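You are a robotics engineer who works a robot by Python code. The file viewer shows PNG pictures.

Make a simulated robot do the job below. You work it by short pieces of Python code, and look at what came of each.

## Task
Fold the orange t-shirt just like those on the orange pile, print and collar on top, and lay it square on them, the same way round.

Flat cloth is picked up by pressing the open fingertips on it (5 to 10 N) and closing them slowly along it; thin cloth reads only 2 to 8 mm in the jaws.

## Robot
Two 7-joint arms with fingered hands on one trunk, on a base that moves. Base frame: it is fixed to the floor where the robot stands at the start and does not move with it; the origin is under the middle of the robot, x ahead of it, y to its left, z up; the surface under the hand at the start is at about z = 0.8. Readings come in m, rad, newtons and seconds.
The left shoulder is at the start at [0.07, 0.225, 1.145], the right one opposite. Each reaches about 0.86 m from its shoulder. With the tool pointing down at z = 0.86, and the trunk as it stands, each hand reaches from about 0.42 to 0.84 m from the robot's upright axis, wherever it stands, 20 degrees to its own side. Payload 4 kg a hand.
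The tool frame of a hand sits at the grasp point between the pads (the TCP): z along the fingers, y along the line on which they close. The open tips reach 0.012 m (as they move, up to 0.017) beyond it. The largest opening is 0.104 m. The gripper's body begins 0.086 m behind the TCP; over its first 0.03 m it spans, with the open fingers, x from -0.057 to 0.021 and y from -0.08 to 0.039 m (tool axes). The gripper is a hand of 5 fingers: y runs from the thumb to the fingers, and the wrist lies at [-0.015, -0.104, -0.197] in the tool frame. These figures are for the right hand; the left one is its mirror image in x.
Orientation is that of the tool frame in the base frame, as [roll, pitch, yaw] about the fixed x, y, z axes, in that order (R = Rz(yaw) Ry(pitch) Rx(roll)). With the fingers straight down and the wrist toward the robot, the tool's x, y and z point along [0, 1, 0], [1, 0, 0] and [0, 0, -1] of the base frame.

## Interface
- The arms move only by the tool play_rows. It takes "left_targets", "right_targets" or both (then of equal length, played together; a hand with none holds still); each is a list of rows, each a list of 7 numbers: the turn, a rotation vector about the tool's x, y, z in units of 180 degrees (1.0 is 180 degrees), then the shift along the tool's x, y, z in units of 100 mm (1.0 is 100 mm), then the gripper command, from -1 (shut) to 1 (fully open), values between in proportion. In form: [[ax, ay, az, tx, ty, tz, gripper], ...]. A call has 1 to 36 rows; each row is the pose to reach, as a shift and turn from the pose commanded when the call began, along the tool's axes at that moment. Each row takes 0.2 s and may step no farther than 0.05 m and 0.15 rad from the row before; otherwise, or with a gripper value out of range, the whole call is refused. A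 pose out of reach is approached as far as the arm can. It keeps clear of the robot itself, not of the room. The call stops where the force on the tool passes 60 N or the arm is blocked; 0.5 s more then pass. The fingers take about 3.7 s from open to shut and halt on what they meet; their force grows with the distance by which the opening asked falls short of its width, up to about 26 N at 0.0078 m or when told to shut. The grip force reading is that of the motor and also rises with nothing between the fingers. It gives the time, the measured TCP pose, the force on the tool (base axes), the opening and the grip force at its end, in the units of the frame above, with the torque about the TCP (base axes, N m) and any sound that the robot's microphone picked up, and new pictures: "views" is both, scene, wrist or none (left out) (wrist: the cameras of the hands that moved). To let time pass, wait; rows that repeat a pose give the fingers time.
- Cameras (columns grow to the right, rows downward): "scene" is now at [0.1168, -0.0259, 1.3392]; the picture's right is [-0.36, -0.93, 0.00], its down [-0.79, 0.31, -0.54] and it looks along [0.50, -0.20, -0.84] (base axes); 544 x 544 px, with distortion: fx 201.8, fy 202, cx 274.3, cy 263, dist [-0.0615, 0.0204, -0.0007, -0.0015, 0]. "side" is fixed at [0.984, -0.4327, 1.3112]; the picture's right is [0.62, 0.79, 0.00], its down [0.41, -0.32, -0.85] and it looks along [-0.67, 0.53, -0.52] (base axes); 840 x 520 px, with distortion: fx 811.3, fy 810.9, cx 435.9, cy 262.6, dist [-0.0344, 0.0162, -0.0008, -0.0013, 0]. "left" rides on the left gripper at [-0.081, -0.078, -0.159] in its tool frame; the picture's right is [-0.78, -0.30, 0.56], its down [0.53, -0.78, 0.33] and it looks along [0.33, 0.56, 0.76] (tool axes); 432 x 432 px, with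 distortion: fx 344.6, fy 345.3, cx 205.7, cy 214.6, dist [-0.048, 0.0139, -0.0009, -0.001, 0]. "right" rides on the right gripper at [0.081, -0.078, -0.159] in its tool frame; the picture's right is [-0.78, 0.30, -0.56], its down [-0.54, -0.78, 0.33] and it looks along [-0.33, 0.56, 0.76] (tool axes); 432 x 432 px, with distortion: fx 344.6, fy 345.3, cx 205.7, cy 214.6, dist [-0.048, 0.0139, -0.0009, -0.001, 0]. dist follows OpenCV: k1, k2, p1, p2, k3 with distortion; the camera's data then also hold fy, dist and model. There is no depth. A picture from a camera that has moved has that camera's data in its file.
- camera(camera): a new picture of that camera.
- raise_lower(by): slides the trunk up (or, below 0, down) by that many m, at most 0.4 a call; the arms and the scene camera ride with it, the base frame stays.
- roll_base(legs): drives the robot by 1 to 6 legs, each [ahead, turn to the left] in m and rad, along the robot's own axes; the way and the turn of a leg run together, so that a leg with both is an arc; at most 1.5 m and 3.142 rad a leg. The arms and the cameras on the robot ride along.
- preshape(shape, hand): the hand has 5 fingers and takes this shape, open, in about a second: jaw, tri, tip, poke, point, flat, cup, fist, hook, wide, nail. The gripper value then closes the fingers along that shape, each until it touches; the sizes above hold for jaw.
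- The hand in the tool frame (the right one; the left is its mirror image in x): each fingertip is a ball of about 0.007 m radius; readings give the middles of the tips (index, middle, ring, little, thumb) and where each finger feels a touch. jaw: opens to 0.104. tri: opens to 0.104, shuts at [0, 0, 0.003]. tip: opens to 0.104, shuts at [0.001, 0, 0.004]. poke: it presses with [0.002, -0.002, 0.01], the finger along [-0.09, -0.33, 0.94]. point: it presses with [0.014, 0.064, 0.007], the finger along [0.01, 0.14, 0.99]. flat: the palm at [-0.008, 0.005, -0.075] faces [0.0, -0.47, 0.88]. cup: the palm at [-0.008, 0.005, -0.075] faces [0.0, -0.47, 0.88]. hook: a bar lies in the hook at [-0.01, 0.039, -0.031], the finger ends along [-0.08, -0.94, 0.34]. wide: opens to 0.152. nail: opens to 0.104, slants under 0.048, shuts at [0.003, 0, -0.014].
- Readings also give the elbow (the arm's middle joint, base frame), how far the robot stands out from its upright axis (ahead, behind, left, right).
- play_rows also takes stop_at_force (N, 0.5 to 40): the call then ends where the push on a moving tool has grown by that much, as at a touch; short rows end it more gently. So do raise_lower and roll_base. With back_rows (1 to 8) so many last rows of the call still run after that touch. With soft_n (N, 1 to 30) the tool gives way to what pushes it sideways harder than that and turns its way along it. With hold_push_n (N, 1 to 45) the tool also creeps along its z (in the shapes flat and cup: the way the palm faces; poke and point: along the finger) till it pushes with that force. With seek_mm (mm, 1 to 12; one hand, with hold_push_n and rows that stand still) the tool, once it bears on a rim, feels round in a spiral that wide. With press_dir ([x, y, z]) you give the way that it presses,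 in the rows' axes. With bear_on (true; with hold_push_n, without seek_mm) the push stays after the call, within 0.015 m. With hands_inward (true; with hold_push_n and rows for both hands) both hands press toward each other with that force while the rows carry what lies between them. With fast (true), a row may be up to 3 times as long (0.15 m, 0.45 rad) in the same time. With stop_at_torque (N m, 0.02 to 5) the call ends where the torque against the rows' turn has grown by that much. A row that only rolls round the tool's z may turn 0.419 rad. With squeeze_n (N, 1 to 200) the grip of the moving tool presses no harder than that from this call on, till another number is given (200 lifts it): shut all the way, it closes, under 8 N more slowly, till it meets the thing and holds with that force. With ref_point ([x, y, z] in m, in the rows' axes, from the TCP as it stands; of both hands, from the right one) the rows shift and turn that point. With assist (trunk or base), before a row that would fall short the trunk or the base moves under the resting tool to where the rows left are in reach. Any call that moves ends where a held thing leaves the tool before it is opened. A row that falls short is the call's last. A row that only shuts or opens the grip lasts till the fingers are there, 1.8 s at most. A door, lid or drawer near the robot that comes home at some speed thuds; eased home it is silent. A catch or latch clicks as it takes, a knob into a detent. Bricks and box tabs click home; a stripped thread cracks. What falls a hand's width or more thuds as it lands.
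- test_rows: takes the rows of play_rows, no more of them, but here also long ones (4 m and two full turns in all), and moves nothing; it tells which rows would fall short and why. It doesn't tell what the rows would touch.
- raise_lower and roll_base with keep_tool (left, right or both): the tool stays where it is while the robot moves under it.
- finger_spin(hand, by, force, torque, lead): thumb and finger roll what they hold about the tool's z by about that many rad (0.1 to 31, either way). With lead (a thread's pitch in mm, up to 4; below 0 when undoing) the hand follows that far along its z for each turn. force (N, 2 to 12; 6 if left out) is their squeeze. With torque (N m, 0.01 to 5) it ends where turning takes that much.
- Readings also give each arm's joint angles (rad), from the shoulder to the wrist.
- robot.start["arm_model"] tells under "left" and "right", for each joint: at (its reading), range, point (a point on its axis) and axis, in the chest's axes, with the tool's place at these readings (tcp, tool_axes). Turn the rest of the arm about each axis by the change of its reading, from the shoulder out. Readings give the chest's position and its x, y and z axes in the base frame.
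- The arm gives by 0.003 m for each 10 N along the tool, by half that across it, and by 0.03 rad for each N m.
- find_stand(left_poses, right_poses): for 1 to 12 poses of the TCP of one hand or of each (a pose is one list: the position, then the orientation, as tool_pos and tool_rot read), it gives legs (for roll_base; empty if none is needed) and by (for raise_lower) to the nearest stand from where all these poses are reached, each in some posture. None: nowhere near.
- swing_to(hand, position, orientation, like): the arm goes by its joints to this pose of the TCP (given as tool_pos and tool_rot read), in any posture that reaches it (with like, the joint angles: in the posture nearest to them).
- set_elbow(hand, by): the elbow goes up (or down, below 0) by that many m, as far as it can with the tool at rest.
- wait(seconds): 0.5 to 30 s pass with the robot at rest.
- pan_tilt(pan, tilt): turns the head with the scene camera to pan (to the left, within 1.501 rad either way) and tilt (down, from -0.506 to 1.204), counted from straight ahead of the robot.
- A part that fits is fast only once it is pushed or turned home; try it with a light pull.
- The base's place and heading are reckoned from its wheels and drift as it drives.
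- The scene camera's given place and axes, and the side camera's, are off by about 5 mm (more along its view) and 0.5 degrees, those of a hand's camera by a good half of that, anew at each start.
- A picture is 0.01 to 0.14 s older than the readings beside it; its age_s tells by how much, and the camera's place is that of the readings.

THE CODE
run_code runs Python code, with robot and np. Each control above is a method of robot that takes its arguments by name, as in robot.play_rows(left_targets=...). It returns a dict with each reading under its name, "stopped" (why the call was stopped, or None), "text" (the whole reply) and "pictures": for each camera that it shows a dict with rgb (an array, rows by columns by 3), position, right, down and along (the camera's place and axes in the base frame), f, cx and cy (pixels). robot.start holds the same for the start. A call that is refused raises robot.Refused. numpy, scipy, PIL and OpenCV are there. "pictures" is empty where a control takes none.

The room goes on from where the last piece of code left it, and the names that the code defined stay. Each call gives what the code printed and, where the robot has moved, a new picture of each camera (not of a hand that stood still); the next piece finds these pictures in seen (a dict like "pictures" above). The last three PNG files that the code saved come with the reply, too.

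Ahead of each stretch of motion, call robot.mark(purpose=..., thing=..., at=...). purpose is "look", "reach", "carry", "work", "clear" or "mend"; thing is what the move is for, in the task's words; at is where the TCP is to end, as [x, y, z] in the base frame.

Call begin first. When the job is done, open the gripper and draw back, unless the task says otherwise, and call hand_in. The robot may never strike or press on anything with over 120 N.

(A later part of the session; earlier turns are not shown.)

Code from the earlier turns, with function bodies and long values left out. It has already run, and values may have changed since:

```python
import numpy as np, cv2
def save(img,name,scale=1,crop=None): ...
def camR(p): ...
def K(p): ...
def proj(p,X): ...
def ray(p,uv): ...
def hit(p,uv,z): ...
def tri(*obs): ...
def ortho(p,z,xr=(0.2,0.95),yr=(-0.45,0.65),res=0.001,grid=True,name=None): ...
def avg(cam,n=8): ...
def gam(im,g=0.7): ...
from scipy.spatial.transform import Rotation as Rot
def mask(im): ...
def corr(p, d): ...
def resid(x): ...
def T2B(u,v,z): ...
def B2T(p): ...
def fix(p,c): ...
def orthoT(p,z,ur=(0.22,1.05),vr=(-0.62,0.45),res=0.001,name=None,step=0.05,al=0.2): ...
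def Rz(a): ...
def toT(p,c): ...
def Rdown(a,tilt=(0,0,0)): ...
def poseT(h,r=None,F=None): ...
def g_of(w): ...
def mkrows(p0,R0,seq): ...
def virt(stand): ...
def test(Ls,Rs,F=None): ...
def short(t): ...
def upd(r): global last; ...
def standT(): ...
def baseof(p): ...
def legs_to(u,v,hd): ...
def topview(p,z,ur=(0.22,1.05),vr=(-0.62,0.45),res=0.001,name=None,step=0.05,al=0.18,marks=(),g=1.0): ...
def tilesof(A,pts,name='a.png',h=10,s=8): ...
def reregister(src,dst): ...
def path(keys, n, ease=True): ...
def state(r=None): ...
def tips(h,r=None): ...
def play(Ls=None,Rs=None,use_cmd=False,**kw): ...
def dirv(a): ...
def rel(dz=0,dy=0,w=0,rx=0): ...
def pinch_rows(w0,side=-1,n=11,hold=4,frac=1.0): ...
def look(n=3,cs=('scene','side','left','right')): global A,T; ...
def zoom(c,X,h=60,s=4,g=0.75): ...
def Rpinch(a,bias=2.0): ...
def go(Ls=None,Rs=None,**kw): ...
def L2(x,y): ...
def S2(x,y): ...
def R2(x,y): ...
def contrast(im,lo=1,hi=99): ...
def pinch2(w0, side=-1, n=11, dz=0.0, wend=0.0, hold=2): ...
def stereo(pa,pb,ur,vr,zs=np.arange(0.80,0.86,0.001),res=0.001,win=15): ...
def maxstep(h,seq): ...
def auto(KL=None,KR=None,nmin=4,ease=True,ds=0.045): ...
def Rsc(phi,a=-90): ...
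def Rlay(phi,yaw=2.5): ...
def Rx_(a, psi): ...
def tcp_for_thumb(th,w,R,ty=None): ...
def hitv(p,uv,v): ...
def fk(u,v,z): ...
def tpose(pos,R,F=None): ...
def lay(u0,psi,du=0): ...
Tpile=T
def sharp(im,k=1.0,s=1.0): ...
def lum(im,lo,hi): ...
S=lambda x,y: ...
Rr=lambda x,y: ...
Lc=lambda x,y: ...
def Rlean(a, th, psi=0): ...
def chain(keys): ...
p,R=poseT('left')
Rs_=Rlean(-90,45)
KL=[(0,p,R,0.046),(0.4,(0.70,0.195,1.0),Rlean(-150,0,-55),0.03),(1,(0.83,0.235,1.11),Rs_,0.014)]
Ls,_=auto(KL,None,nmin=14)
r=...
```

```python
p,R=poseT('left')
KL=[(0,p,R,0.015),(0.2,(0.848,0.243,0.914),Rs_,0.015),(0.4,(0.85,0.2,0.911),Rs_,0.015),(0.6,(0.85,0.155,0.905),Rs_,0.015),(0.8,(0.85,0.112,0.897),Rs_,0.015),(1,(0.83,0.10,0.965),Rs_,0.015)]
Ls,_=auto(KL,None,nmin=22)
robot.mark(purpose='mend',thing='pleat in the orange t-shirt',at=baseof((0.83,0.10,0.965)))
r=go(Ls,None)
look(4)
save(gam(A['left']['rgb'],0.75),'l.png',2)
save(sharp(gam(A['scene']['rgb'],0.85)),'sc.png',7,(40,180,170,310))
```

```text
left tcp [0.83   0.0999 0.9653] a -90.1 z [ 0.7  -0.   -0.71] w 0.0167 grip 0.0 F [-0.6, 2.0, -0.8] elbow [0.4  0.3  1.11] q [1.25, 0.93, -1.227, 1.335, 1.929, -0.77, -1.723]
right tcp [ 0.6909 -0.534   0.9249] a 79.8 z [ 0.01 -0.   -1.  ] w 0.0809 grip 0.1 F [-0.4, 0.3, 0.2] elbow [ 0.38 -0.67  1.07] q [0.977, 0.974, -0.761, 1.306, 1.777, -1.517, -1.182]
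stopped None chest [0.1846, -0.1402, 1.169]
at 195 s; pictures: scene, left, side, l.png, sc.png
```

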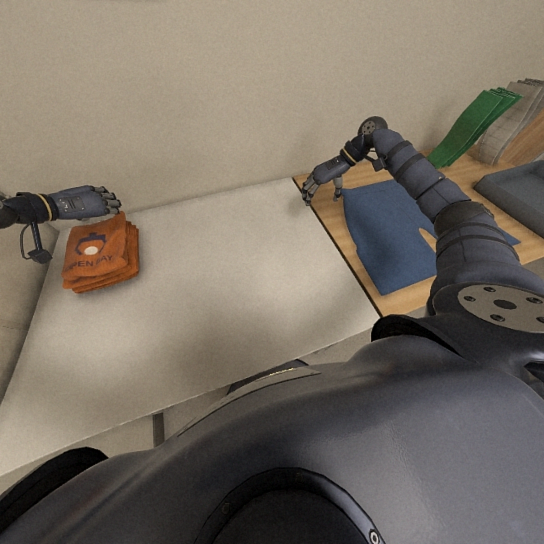

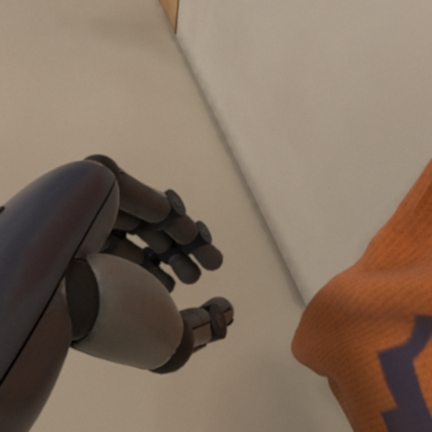

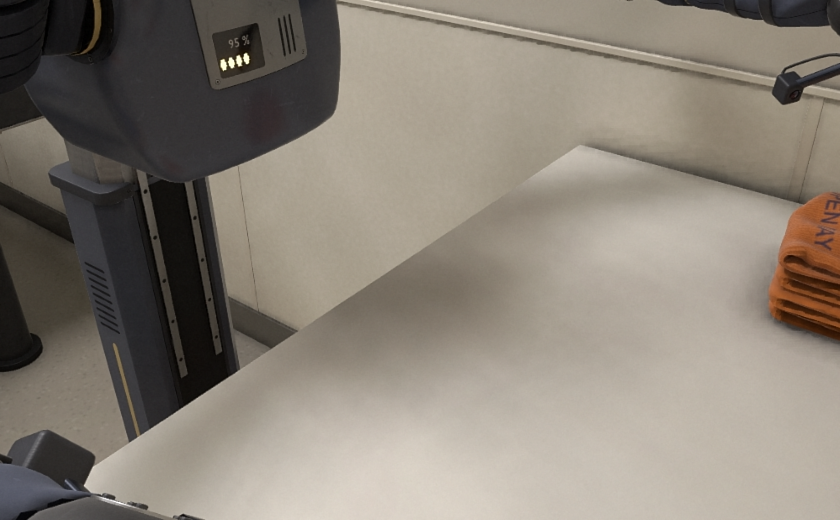

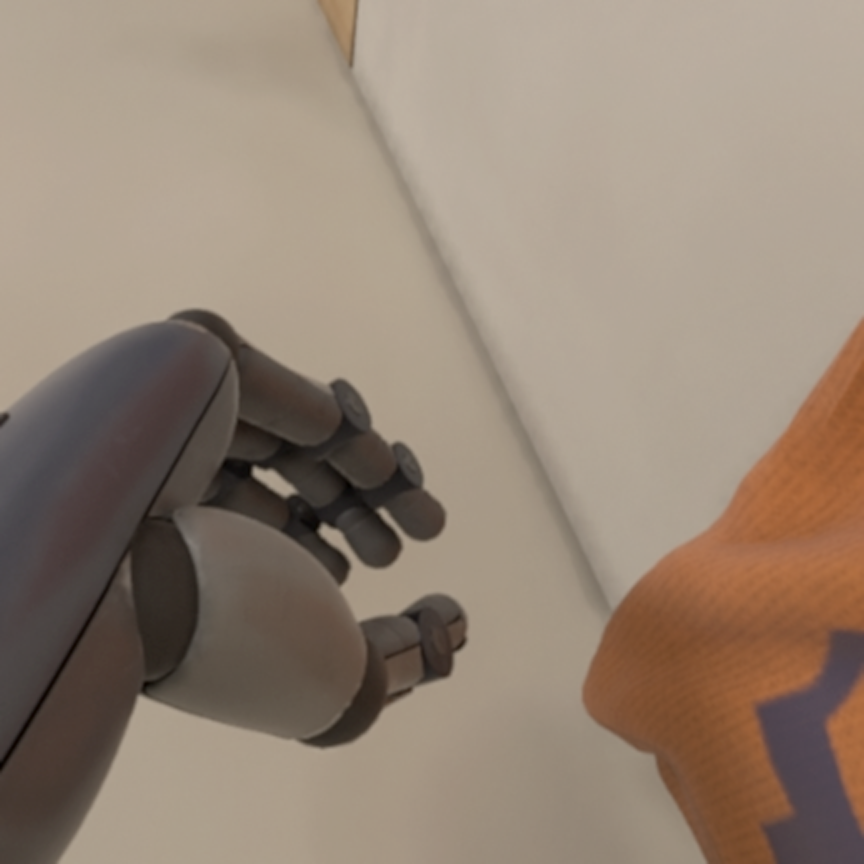

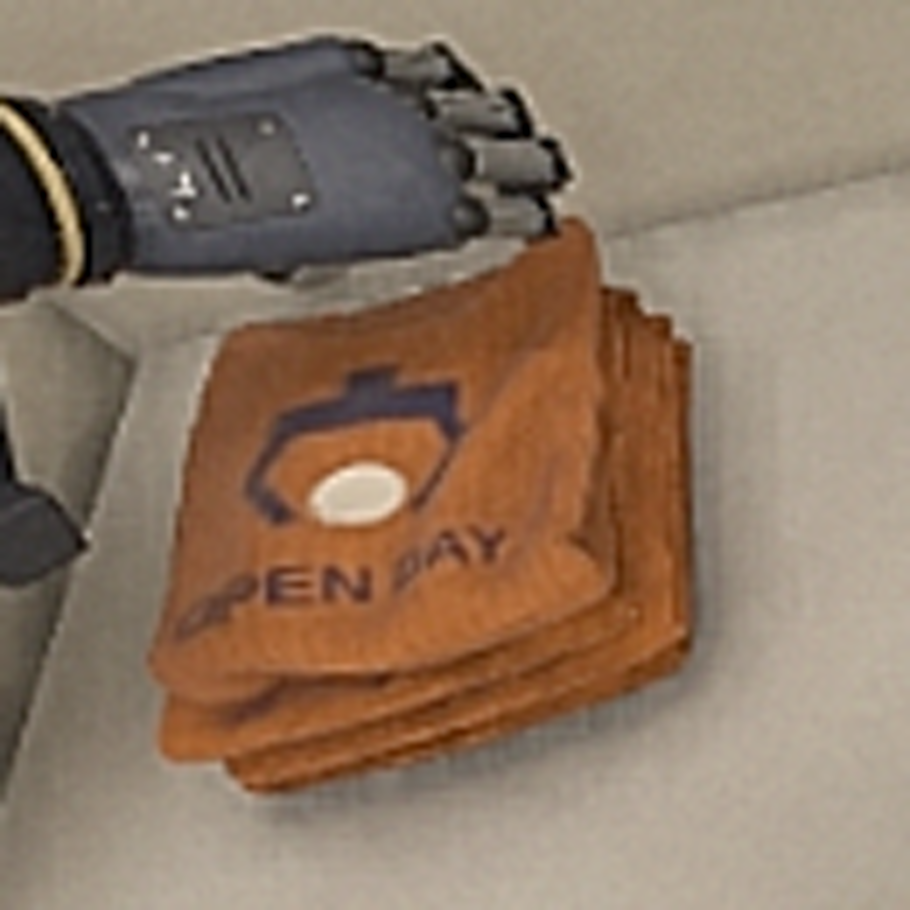

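```python
save(np.hstack([topview(T['scene'],0.89,(0.62,1.0),(0.02,0.40),0.0005,g=0.8),topview(Tpile['scene'],0.855,(0.62,1.0),(0.02,0.40),0.0005,g=0.8)]),'tv.png')
save(gam(A['side']['rgb'],0.8)[160:360,720:840],'s.png',4)
S=lambda x,y:(T['scene'],(40+(x+.5)/7-.5,180+(y+.5)/7-.5))
Lc=lambda x,y:(T['left'],((x+.5)/2-.5,(y+.5)/2-.5))
print('logo right top corner',tri(S(458,380),Lc(757,708)))
print('logo stem right',tri(S(397,368),Lc(763,827)))
print('bump',tri(S(578,218),Lc(585,695)))
print('Y',tri(S(492,545),(T['side'],(824,243))))
print('N',tri(S(350,588),(T['side'],(831,217))))
```

```text
logo right top corner (array([0.8361, 0.1608, 0.8849]), array([0.0001, 0.0001]))
logo stem right (array([0.852 , 0.1871, 0.8886]), array([0.0012, 0.0012]))
bump (array([0.9527, 0.1219, 0.8712]), array([0.0018, 0.0018]))
Y (array([0.7279, 0.1374, 0.8877]), array([0.0002, 0.0002]))
N (array([0.7209, 0.1895, 0.893 ]), array([0.0006, 0.0006]))
at 195 s; pictures: tv.png, s.png
```

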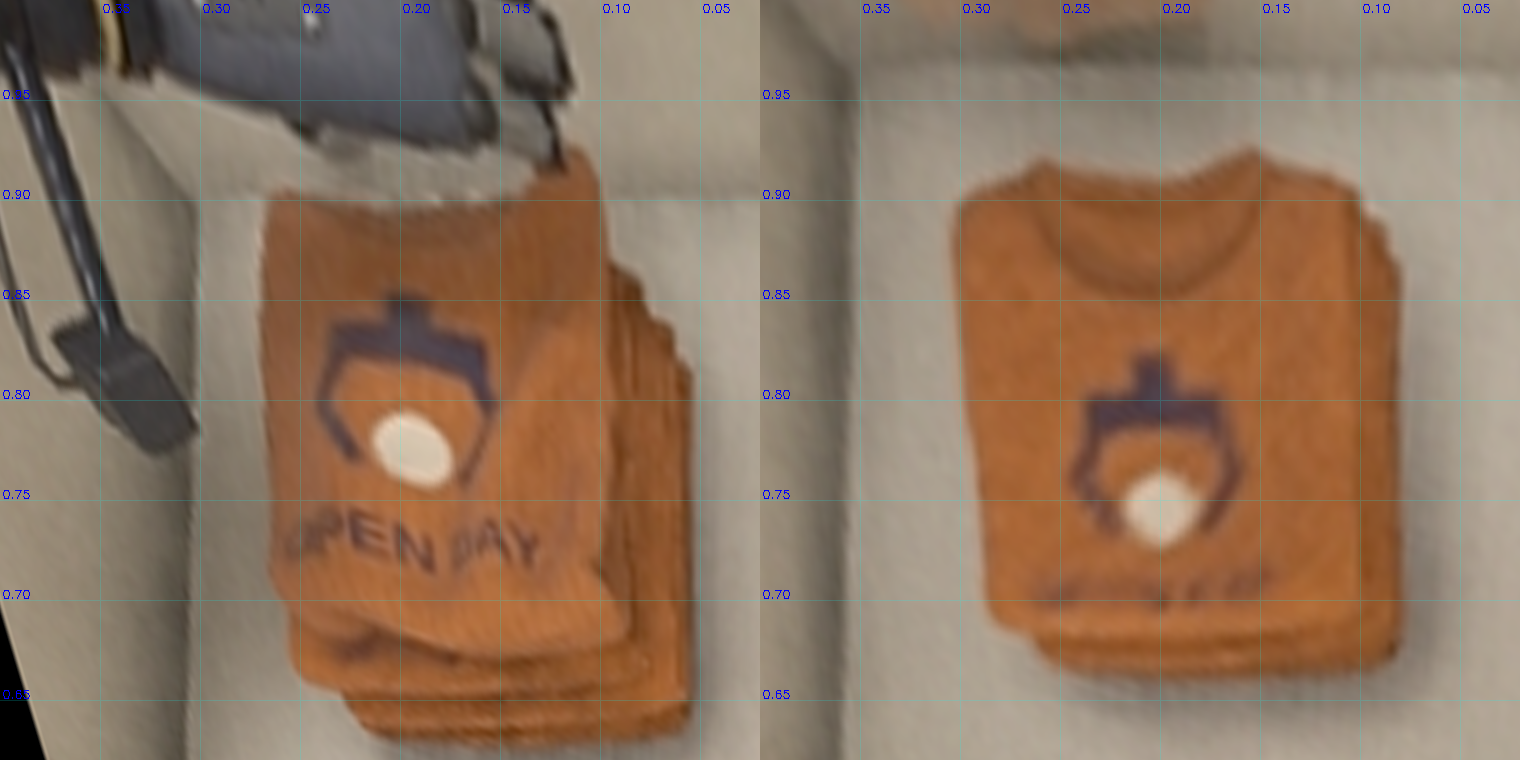

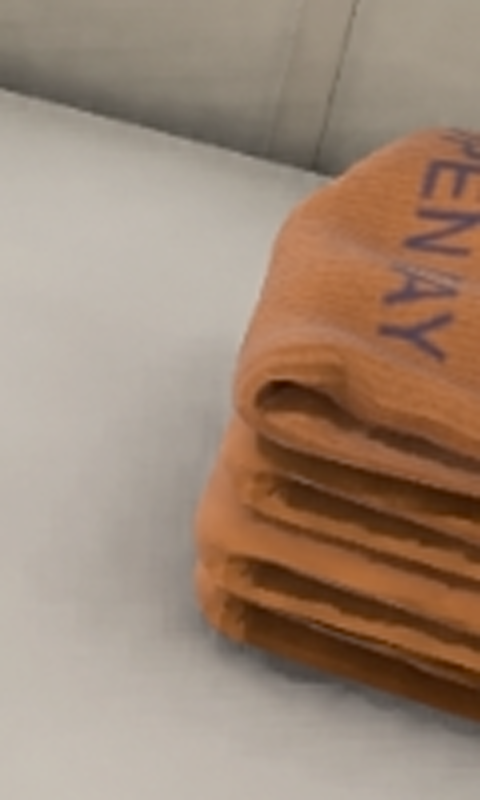

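```python
p,R=poseT('left')
Rd=Rlean(-90,15)
KL=[(0,p,R,0.016),(0.6,(0.772,0.185,0.955),Rlean(-90,22),0.085),(1,(0.762,0.19,0.915),Rd,0.092)]
Ls,_=auto(KL,None,nmin=12)
robot.mark(purpose='work',thing='orange t-shirt (square it on the pile)',at=baseof((0.732,0.198,0.88)))
r=go(Ls,None)
look(3)
Tb=T
save(gam(A['left']['rgb'],0.75),'l.png',2)
save(topview(T['left'],0.888,(0.62,1.0),(0.02,0.40),0.0005,g=0.8),'tv.png')
print(tips('left').round(3))
```

```text
left tcp [0.7624 0.1902 0.9148] a -90.2 z [ 0.26  0.   -0.97] w 0.0912 grip 0.0 F [-3.1, 0.9, 1.1] elbow [0.42 0.29 1.12] q [1.311, 0.899, -1.278, 0.976, 2.046, -1.321, -1.709]
right tcp [ 0.6909 -0.5339  0.9248] a 79.8 z [ 0. -0. -1.] w 0.0809 grip 0.1 F [-0.4, 0.1, -0.3] elbow [ 0.38 -0.67  1.07] q [0.977, 0.974, -0.761, 1.306, 1.777, -1.515, -1.183]
stopped None chest [0.1846, -0.1401, 1.1698]
[[0.758 0.138 0.909]
 [0.774 0.137 0.913]
 [0.79  0.137 0.921]
 [0.8   0.138 0.941]
 [0.763 0.244 0.912]]
at 198 s; pictures: scene, left, side, l.png, tv.png
```

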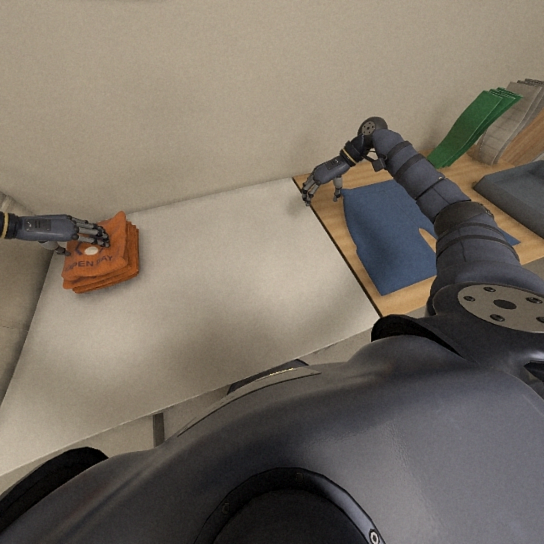

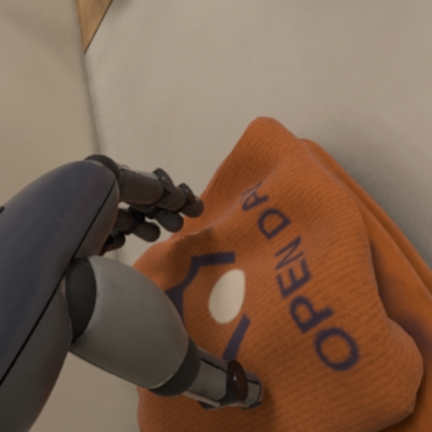

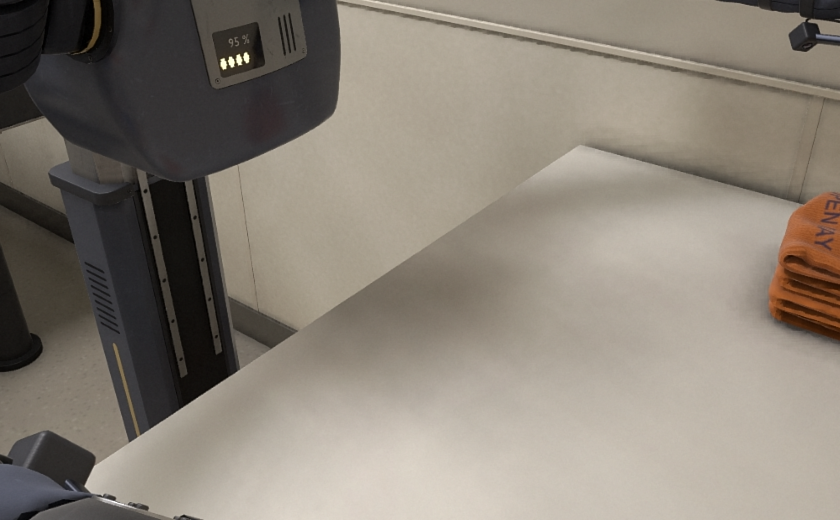

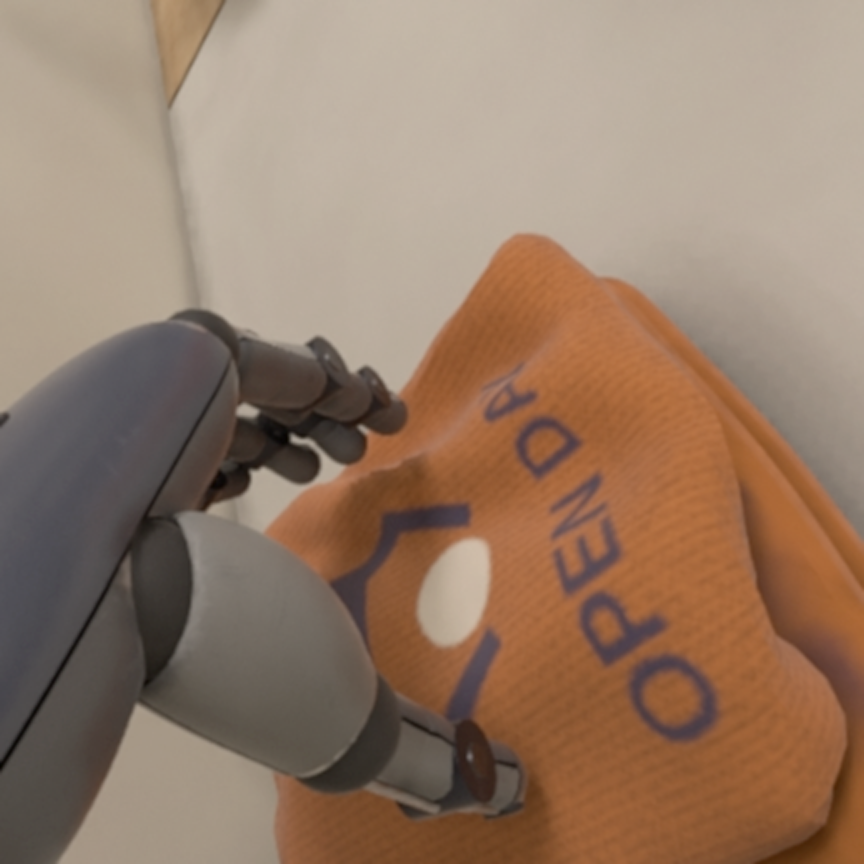

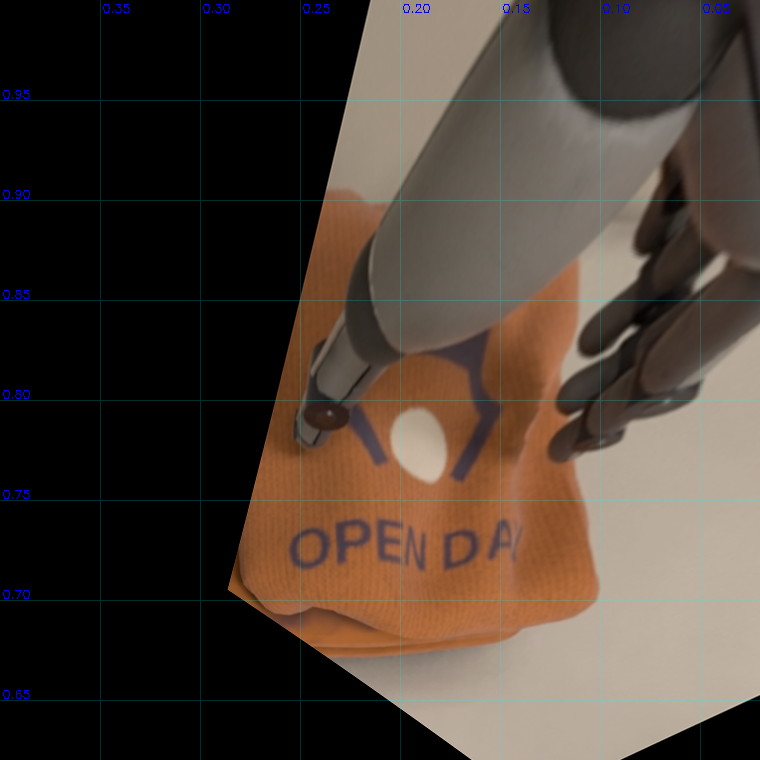

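```python
p,R=poseT('left')
Ls=[(np.array((0.762,0.19,z)),Rd,0.092) for z in np.arange(0.91,0.864,-0.005)]
r=go(Ls,None,stop_at_force=5)
print(tips('left').round(3)); print({k:v for k,v in r.items() if 'left' in k and 'touch' in k})
look(2)
save(gam(A['left']['rgb'],0.75),'l.png',2)
save(gam(A['side']['rgb'],0.8)[160:360,720:840],'s.png',4)
```

```text
left tcp [0.762  0.1896 0.8816] a -89.6 z [ 0.26  0.   -0.97] w 0.0912 grip 0.0 F [-1.6, 1.9, 1.6] elbow [0.42 0.29 1.1 ] q [1.243, 0.881, -1.258, 0.949, 2.04, -1.278, -1.747]
right tcp [ 0.6904 -0.5341  0.9249] a 79.8 z [ 0.01 -0.   -1.  ] w 0.0809 grip 0.0 F [1.5, -0.3, 0.7] elbow [ 0.38 -0.67  1.07] q [0.976, 0.974, -0.761, 1.306, 1.777, -1.515, -1.183]
stopped stopped in row 9 (left hand): the force on the tool changed by as much as was asked; the commanded pose now lies on the row's line, as far along as the tool got chest [0.184, -0.1405, 1.1697]
[[0.759 0.137 0.876]
 [0.774 0.137 0.88 ]
 [0.79  0.137 0.888]
 [0.8   0.138 0.908]
 [0.762 0.244 0.879]]
{}
at 200 s; pictures: scene, left, side, l.png, s.png
```

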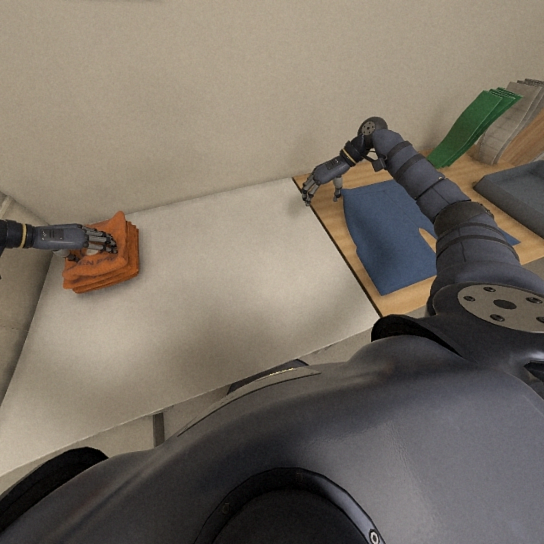

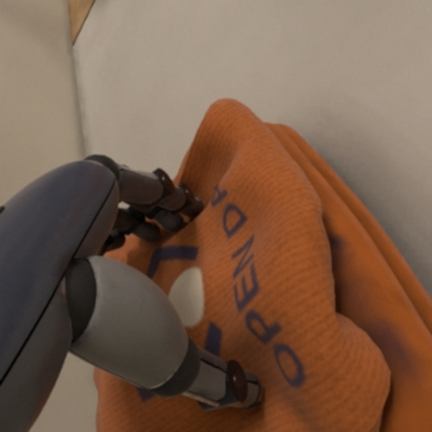

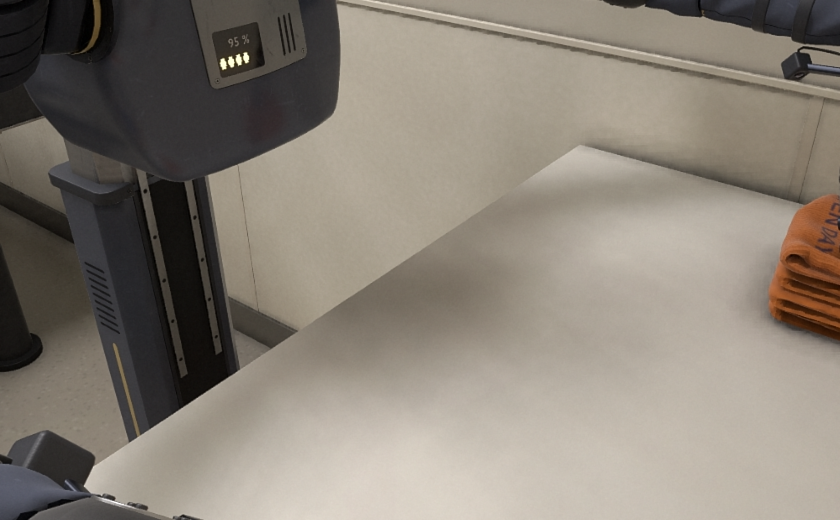

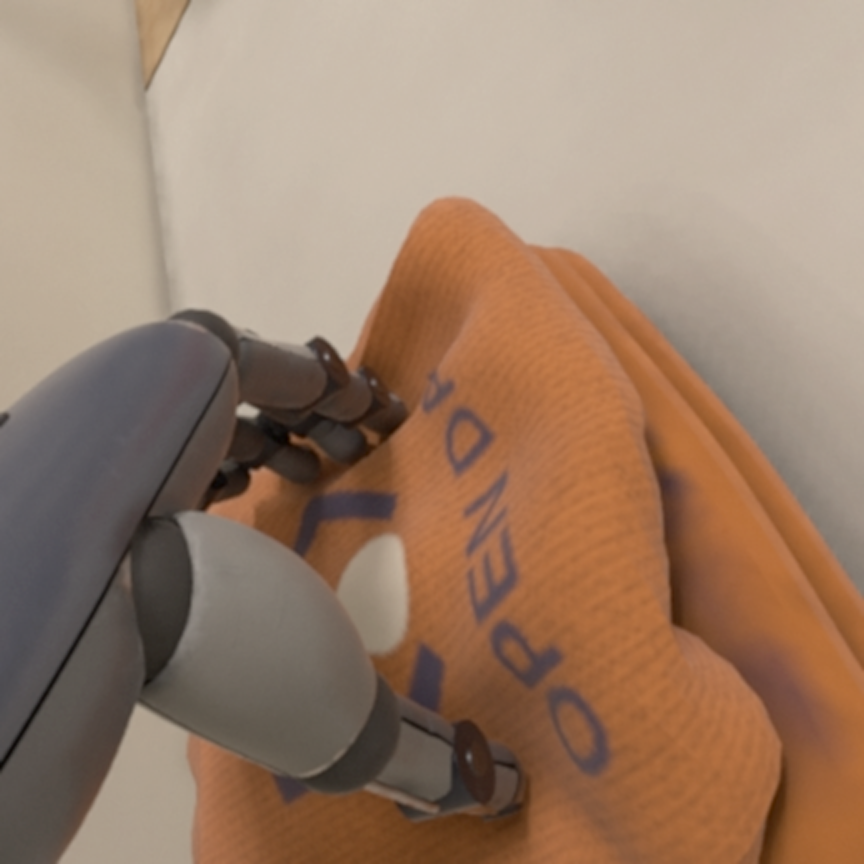

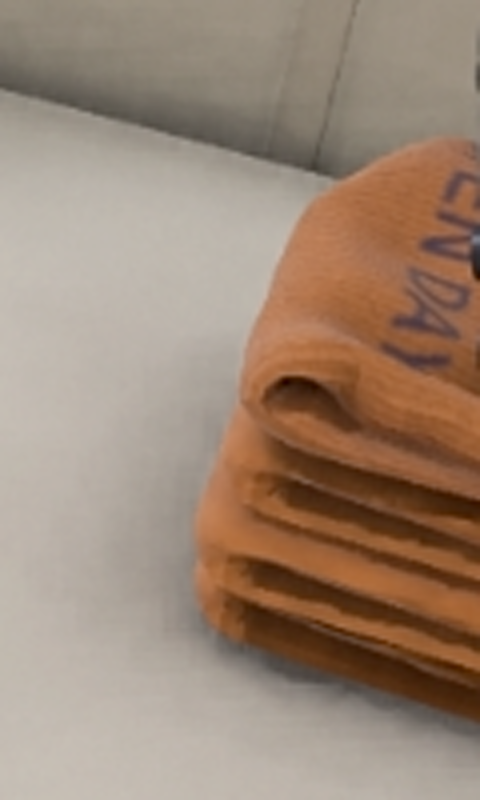

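```python
p,R=poseT('left')
KL=[(0,p,R,0.092),(0.15,(0.760,0.1905,0.879),Rd,0.092),(1,(0.736,0.198,0.879),Rd,0.092)]
Ls=path(KL,8)
r=go(Ls,None)
look(3)
save(gam(A['left']['rgb'],0.75),'l.png',2)
save(gam(A['side']['rgb'],0.8)[160:360,720:840],'s.png',4)
save(sharp(gam(A['scene']['rgb'],0.85)),'sc.png',7,(40,180,170,310))
```

```text
left tcp [0.7374 0.1974 0.88  ] a -90.0 z [ 0.27 -0.   -0.96] w 0.0904 grip 1.4 F [1.0, 1.0, 3.3] elbow [0.39 0.3  1.1 ] q [1.197, 0.974, -1.239, 1.079, 2.049, -1.251, -1.731]
right tcp [ 0.6908 -0.5342  0.9248] a 79.8 z [ 0. -0. -1.] w 0.0809 grip 0.0 F [1.6, -0.3, 0.7] elbow [ 0.38 -0.67  1.07] q [0.977, 0.974, -0.761, 1.306, 1.777, -1.515, -1.183]
stopped None chest [0.1845, -0.1405, 1.1697]
at 202 s; pictures: scene, left, side, l.png, s.png, sc.png
```

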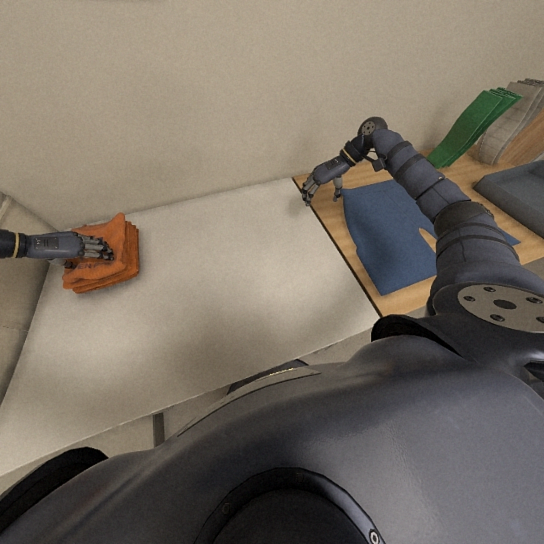

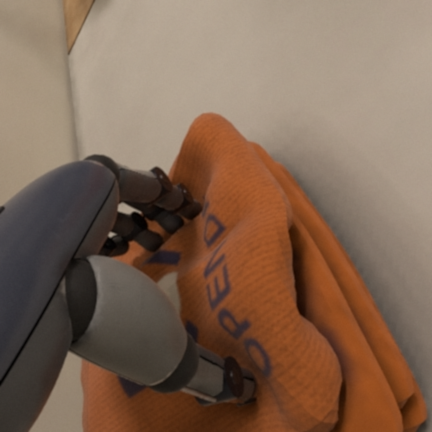

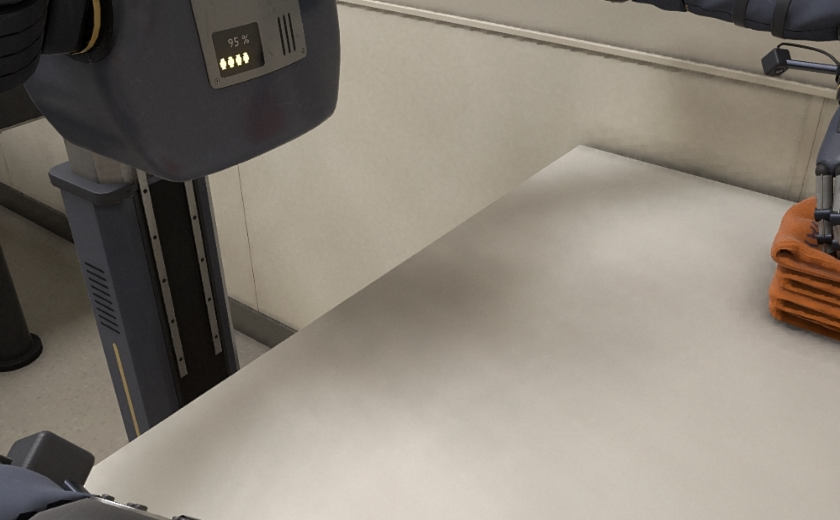

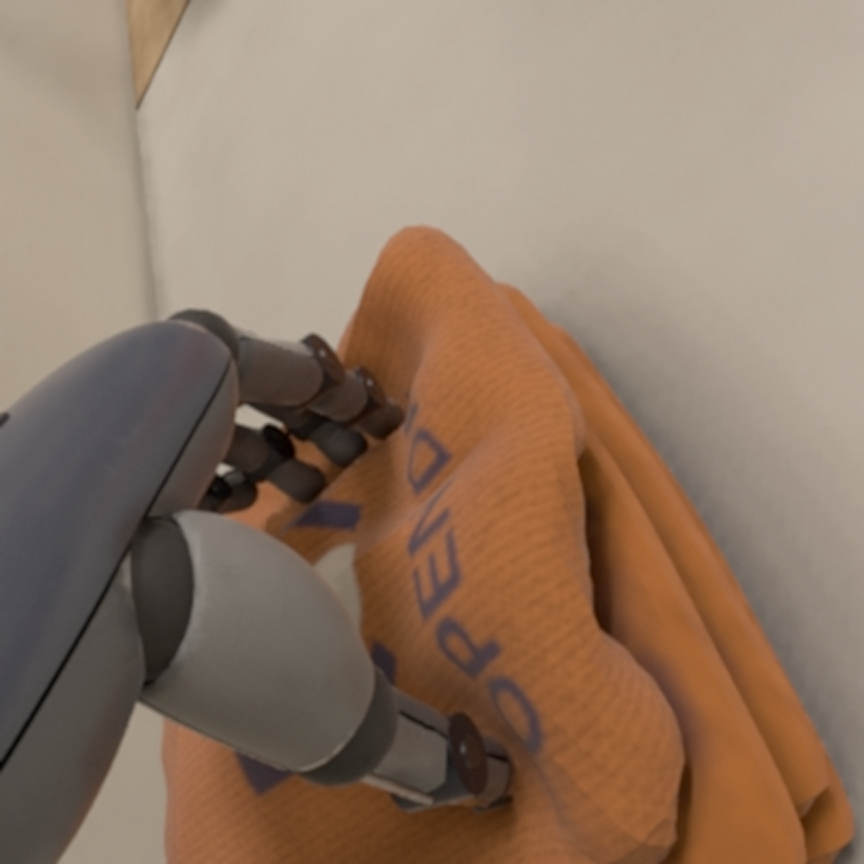

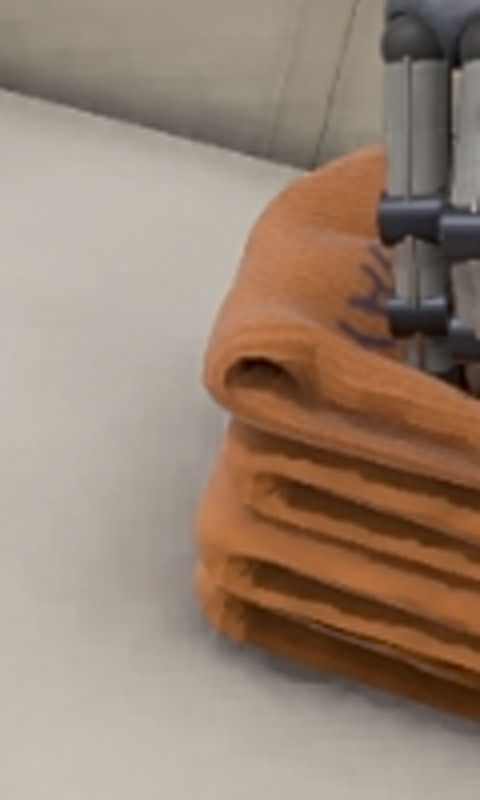

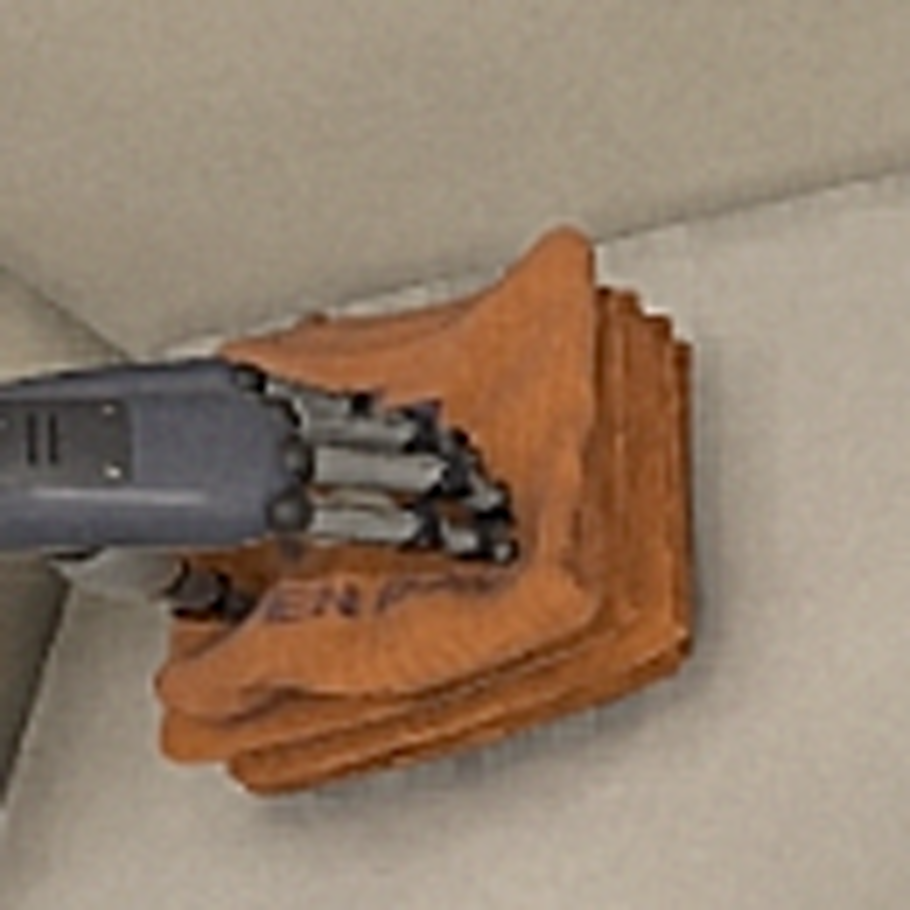

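```python
pL,RL=poseT('left')
camT=T['left']
c_off=RL.T@(np.array(camT['position'])-pL)
c_ax={k:RL.T@np.array(camT[k]) for k in ('right','down','along')}
print(c_off.round(3))
def vcam(p,R):
    c=dict(camT); c['position']=np.array(p)+R@c_off
    for k in c_ax: c[k]=R@c_ax[k]
    return c
occ=np.array([(-50,225),(90,150),(210,190),(195,240),(135,262),(270,375),(255,415),(150,395),(70,350),(20,440),(-50,440)],np.float32)
pts=np.array([(u,v,0.875) for u in (0.675,0.76,0.86,0.96) for v in (0.09,0.2,0.31)])
res=[]
for a in (-90,-105,-120,-135,-150):
  for th in (0,15,30,45):
    for psi in (0,-15,-30,-45):
      R=Rlean(a,th,psi)
      ang=np.degrees(np.linalg.norm(Rot.from_matrix(RL.T@R).as_rotvec()))
      for u in (0.7,0.75,0.8,0.85):
        for v in (0.1,0.15,0.2,0.25):
          for z in (1.05,1.1,1.15,1.2):
            c=vcam((u,v,z),R)
            d=pts-c['position']
            if (d@c['along']).min()<0.05: continue
            uv=proj(c,pts)
            ok=sum((3<x<429 and 3<y<429 and cv2.pointPolygonTest(occ,(float(x),float(y)),False)<0) for x,y in uv)
            dd=np.array((0.92,0.2,0.87))-c['position']; el=np.degrees(np.arcsin(-dd[2]/np.linalg.norm(dd)))
            if ok>=11: res.append((ok*10+el*0.6-ang*0.3-50*(z-1.05),ok,round(el),round(ang),a,th,psi,u,v,z))
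res.sort(reverse=True)
for x in res[:14]:
    print(x, short(test([(pL+[0,0,0.06],RL,0.09),(np.array(x[7:]),Rlean(*x[4:7]),0.09)],None))[:90])
```

```text
[-0.081 -0.077 -0.16 ]
(np.float64(146.1143344991568), 12, 73, 34, -90, 0, -30, 0.85, 0.25, 1.2) left hand would fall short: row 2 (row 2: joint 4 at its end (1 is at the shoulder); short
(np.float64(144.65531959613446), 12, 71, 35, -120, 0, -15, 0.85, 0.25, 1.2) left hand would fall short: row 2 (row 2: the arm is stretched; short by 0.168 m and 0.367
(np.float64(143.98880594154693), 12, 74, 42, -120, 0, -30, 0.85, 0.2, 1.2) left hand would fall short: row 2 (row 2: joint 4 at its end (1 is at the shoulder); short
(np.float64(142.10887292358876), 12, 73, 64, -150, 0, -30, 0.85, 0.15, 1.1) left hand would fall short: row 2 (row 2: joint 4 at its end (1 is at the shoulder); short
(np.float64(141.21074178576526), 12, 74, 52, -135, 0, -30, 0.85, 0.2, 1.2) left hand would fall short: row 2 (row 2: joint 4 at its end (1 is at the shoulder); short
(np.float64(141.14776399562066), 12, 72, 48, -135, 0, -15, 0.85, 0.25, 1.2) left hand would fall short: row 2 (row 2: the arm is stretched; short by 0.176 m and 0.506
(np.float64(140.65595686532262), 12, 75, 64, -150, 0, -30, 0.85, 0.15, 1.15) left hand would fall short: row 2 (row 2: the arm is stretched; short by 0.086 m and 0.401
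(np.float64(140.2802837970803), 12, 66, 47, -135, 15, -15, 0.85, 0.25, 1.15) left hand would fall short: row 2 (row 2: the arm is stretched; short by 0.108 m and 0.367
(np.float64(140.26297324947828), 12, 69, 62, -150, 15, -15, 0.85, 0.2, 1.1) left hand would fall short: row 2 (row 2: joint 4 at its end (1 is at the shoulder); short
(np.float64(140.05947176629923), 12, 77, 62, -150, 0, -15, 0.85, 0.2, 1.2) left hand would fall short: row 2 (row 2: the arm is stretched; short by 0.168 m and 0.646
(np.float64(139.61564649017993), 12, 73, 64, -150, 0, -30, 0.85, 0.2, 1.15) left hand would fall short: row 2 (row 2: the arm is stretched; short by 0.1 m and 0.471 r
(np.float64(139.11461995048967), 12, 68, 47, -135, 15, -15, 0.85, 0.25, 1.2) left hand would fall short: row 2 (row 2: the arm is stretched; short by 0.137 m and 0.401
(np.float64(139.08340123136932), 12, 71, 62, -150, 15, -15, 0.85, 0.2, 1.15) left hand would fall short: row 2 (row 2: the arm is stretched; short by 0.096 m and 0.436
(np.float64(139.00911953042365), 12, 76, 64, -150, 0, -30, 0.85, 0.15, 1.2) left hand would fall short: row 2 (row 2: joint 4 at its end (1 is at the shoulder); short
at 202 s; pictures: scene, side
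```

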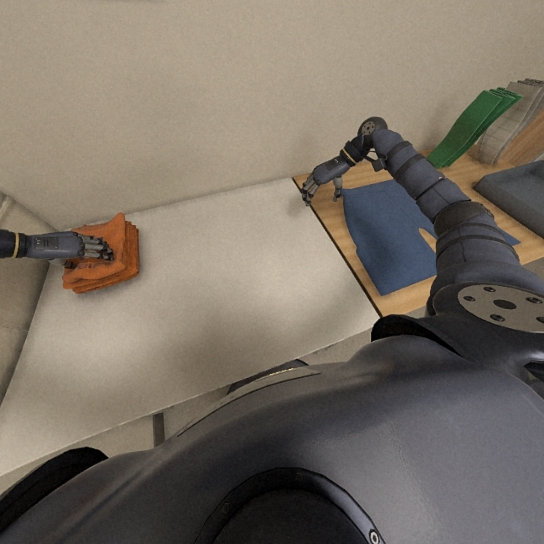

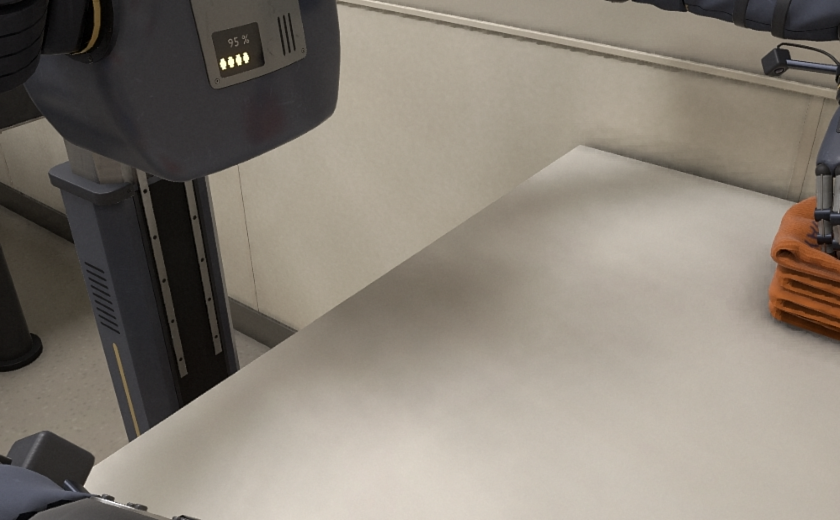

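```python
Sh=np.array((0.205,0.04,1.17))
res=[]
for a in (-90,-105,-120,-135,-150,-165):
  for th in (0,15,30,45):
    for psi in (0,-15,-30,-45,-60):
      R=Rlean(a,th,psi)
      ang=np.degrees(np.linalg.norm(Rot.from_matrix(RL.T@R).as_rotvec()))
      for u in (0.7,0.75,0.8,0.85):
        for v in (0.1,0.15,0.2,0.25):
          for z in (1.0,1.05,1.1,1.15):
            W=np.array((u,v,z))+R@np.array((0.015,-0.104,-0.197))
            if np.linalg.norm(W-Sh)>0.6 or W[1]>0.33: continue
            c=vcam((u,v,z),R)
            d=pts-c['position']
            if (d@c['along']).min()<0.05: continue
            uv=proj(c,pts)
            okk=np.array([(3<x<429 and 3<y<429 and cv2.pointPolygonTest(occ,(float(x),float(y)),False)<0) for x,y in uv])
            ok=okk.sum()
            dd=np.array((0.92,0.2,0.87))-c['position']; el=np.degrees(np.arcsin(-dd[2]/np.linalg.norm(dd)))
            if ok>=10 and okk[6:].all(): res.append((round(ok*10+el*0.6-ang*0.3-50*(z-1.05)),int(ok),round(el),round(ang),a,th,psi,u,v,z))
res.sort(reverse=True)
for x in res[:14]:
    print(x, short(test([(pL+[0,0,0.06],RL,0.09),(np.array(x[7:]),Rlean(*x[4:7]),0.09)],None))[:90])
```

```text
(134, 12, 62, 70, -150, 0, -45, 0.8, 0.15, 1.1) every row is in reach
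(134, 11, 55, 15, -90, 15, -15, 0.75, 0.2, 1.15) every row is in reach
(133, 12, 65, 70, -150, 0, -45, 0.8, 0.15, 1.15) every row is in reach
(133, 12, 64, 66, -150, 15, -30, 0.8, 0.15, 1.15) every row is in reach
(133, 12, 58, 65, -150, 30, -15, 0.8, 0.2, 1.1) every row is in reach
(133, 12, 57, 54, -135, 15, -30, 0.75, 0.2, 1.15) every row is in reach
(133, 12, 57, 52, -120, 0, -45, 0.75, 0.1, 1.15) every row is in reach
(133, 12, 54, 65, -150, 30, -15, 0.8, 0.2, 1.05) every row is in reach
(133, 12, 42, 33, -90, 30, -30, 0.7, 0.25, 1.1) every row is in reach
(132, 12, 64, 70, -150, 0, -45, 0.8, 0.1, 1.15) every row is in reach
(132, 12, 61, 65, -150, 30, -15, 0.8, 0.2, 1.15) every row is in reach
(132, 12, 59, 60, -135, 0, -45, 0.75, 0.15, 1.15) every row is in reach
(132, 12, 47, 38, -120, 30, -15, 0.7, 0.25, 1.15) every row is in reach
(132, 12, 44, 38, -120, 30, -15, 0.7, 0.25, 1.1) every row is in reach
at 202 s; pictures: scene, side
```

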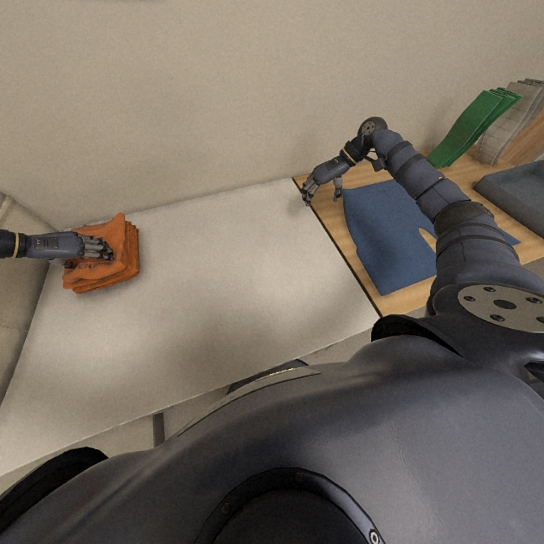

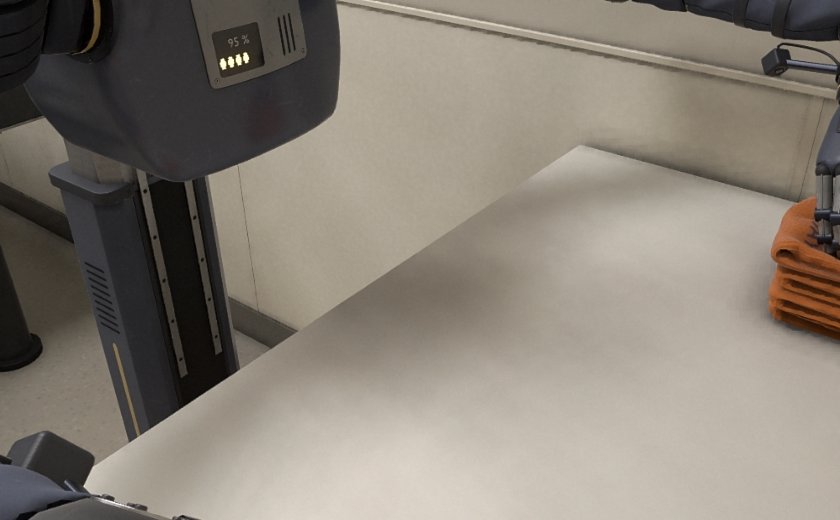

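```python
p,R=poseT('left')
KL=[(0,p,R,0.092),(0.25,(0.738,0.198,0.935),Rd,0.092),(1,(0.76,0.2,1.15),Rlean(-90,15,-17),0.06)]
Ls,_=auto(KL,None,nmin=10)
robot.mark(purpose='clear',thing='folded orange t-shirt',at=baseof((0.76,0.2,1.15)))
r=go(Ls,None)
look(4)
save(gam(A['left']['rgb'],0.75),'l.png',2.2)
pile_outline=np.array([(0.69,0.103),(0.682,0.19),(0.688,0.283),(0.80,0.297),(0.895,0.305),(0.923,0.263),(0.915,0.21),(0.929,0.157),(0.911,0.108),(0.80,0.101)])
def tvo(c,z):
    im=topview(c,z,(0.62,1.0),(0.02,0.40),0.0005,g=0.8)
    P=np.stack([(0.40-pile_outline[:,1])/0.0005,(1.0-pile_outline[:,0])/0.0005],1).astype(np.int32)
    cv2.polylines(im,[P],True,(0,255,0),1); return im
save(np.hstack([tvo(T['left'],0.88),tvo(T['scene'],0.88)]),'tv.png')
save(sharp(gam(A['scene']['rgb'],0.85)),'sc.png',7,(40,180,170,310))
```

```text
left tcp [0.7609 0.1995 1.1475] a -85.7 z [ 0.24  0.29 -0.92] w 0.0619 grip 0.0 F [0.0, 2.2, -2.2] elbow [0.44 0.26 1.23] q [1.812, 0.785, -1.312, 0.946, 1.765, -1.709, -1.381]
right tcp [ 0.691  -0.534   0.9249] a 79.8 z [ 0.01 -0.   -1.  ] w 0.0809 grip 0.0 F [1.2, -1.0, 0.6] elbow [ 0.38 -0.67  1.07] q [0.981, 0.974, -0.761, 1.307, 1.778, -1.518, -1.18]
stopped None chest [0.1846, -0.1402, 1.1679]
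at 205 s; pictures: scene, left, side, l.png, tv.png, sc.png
```

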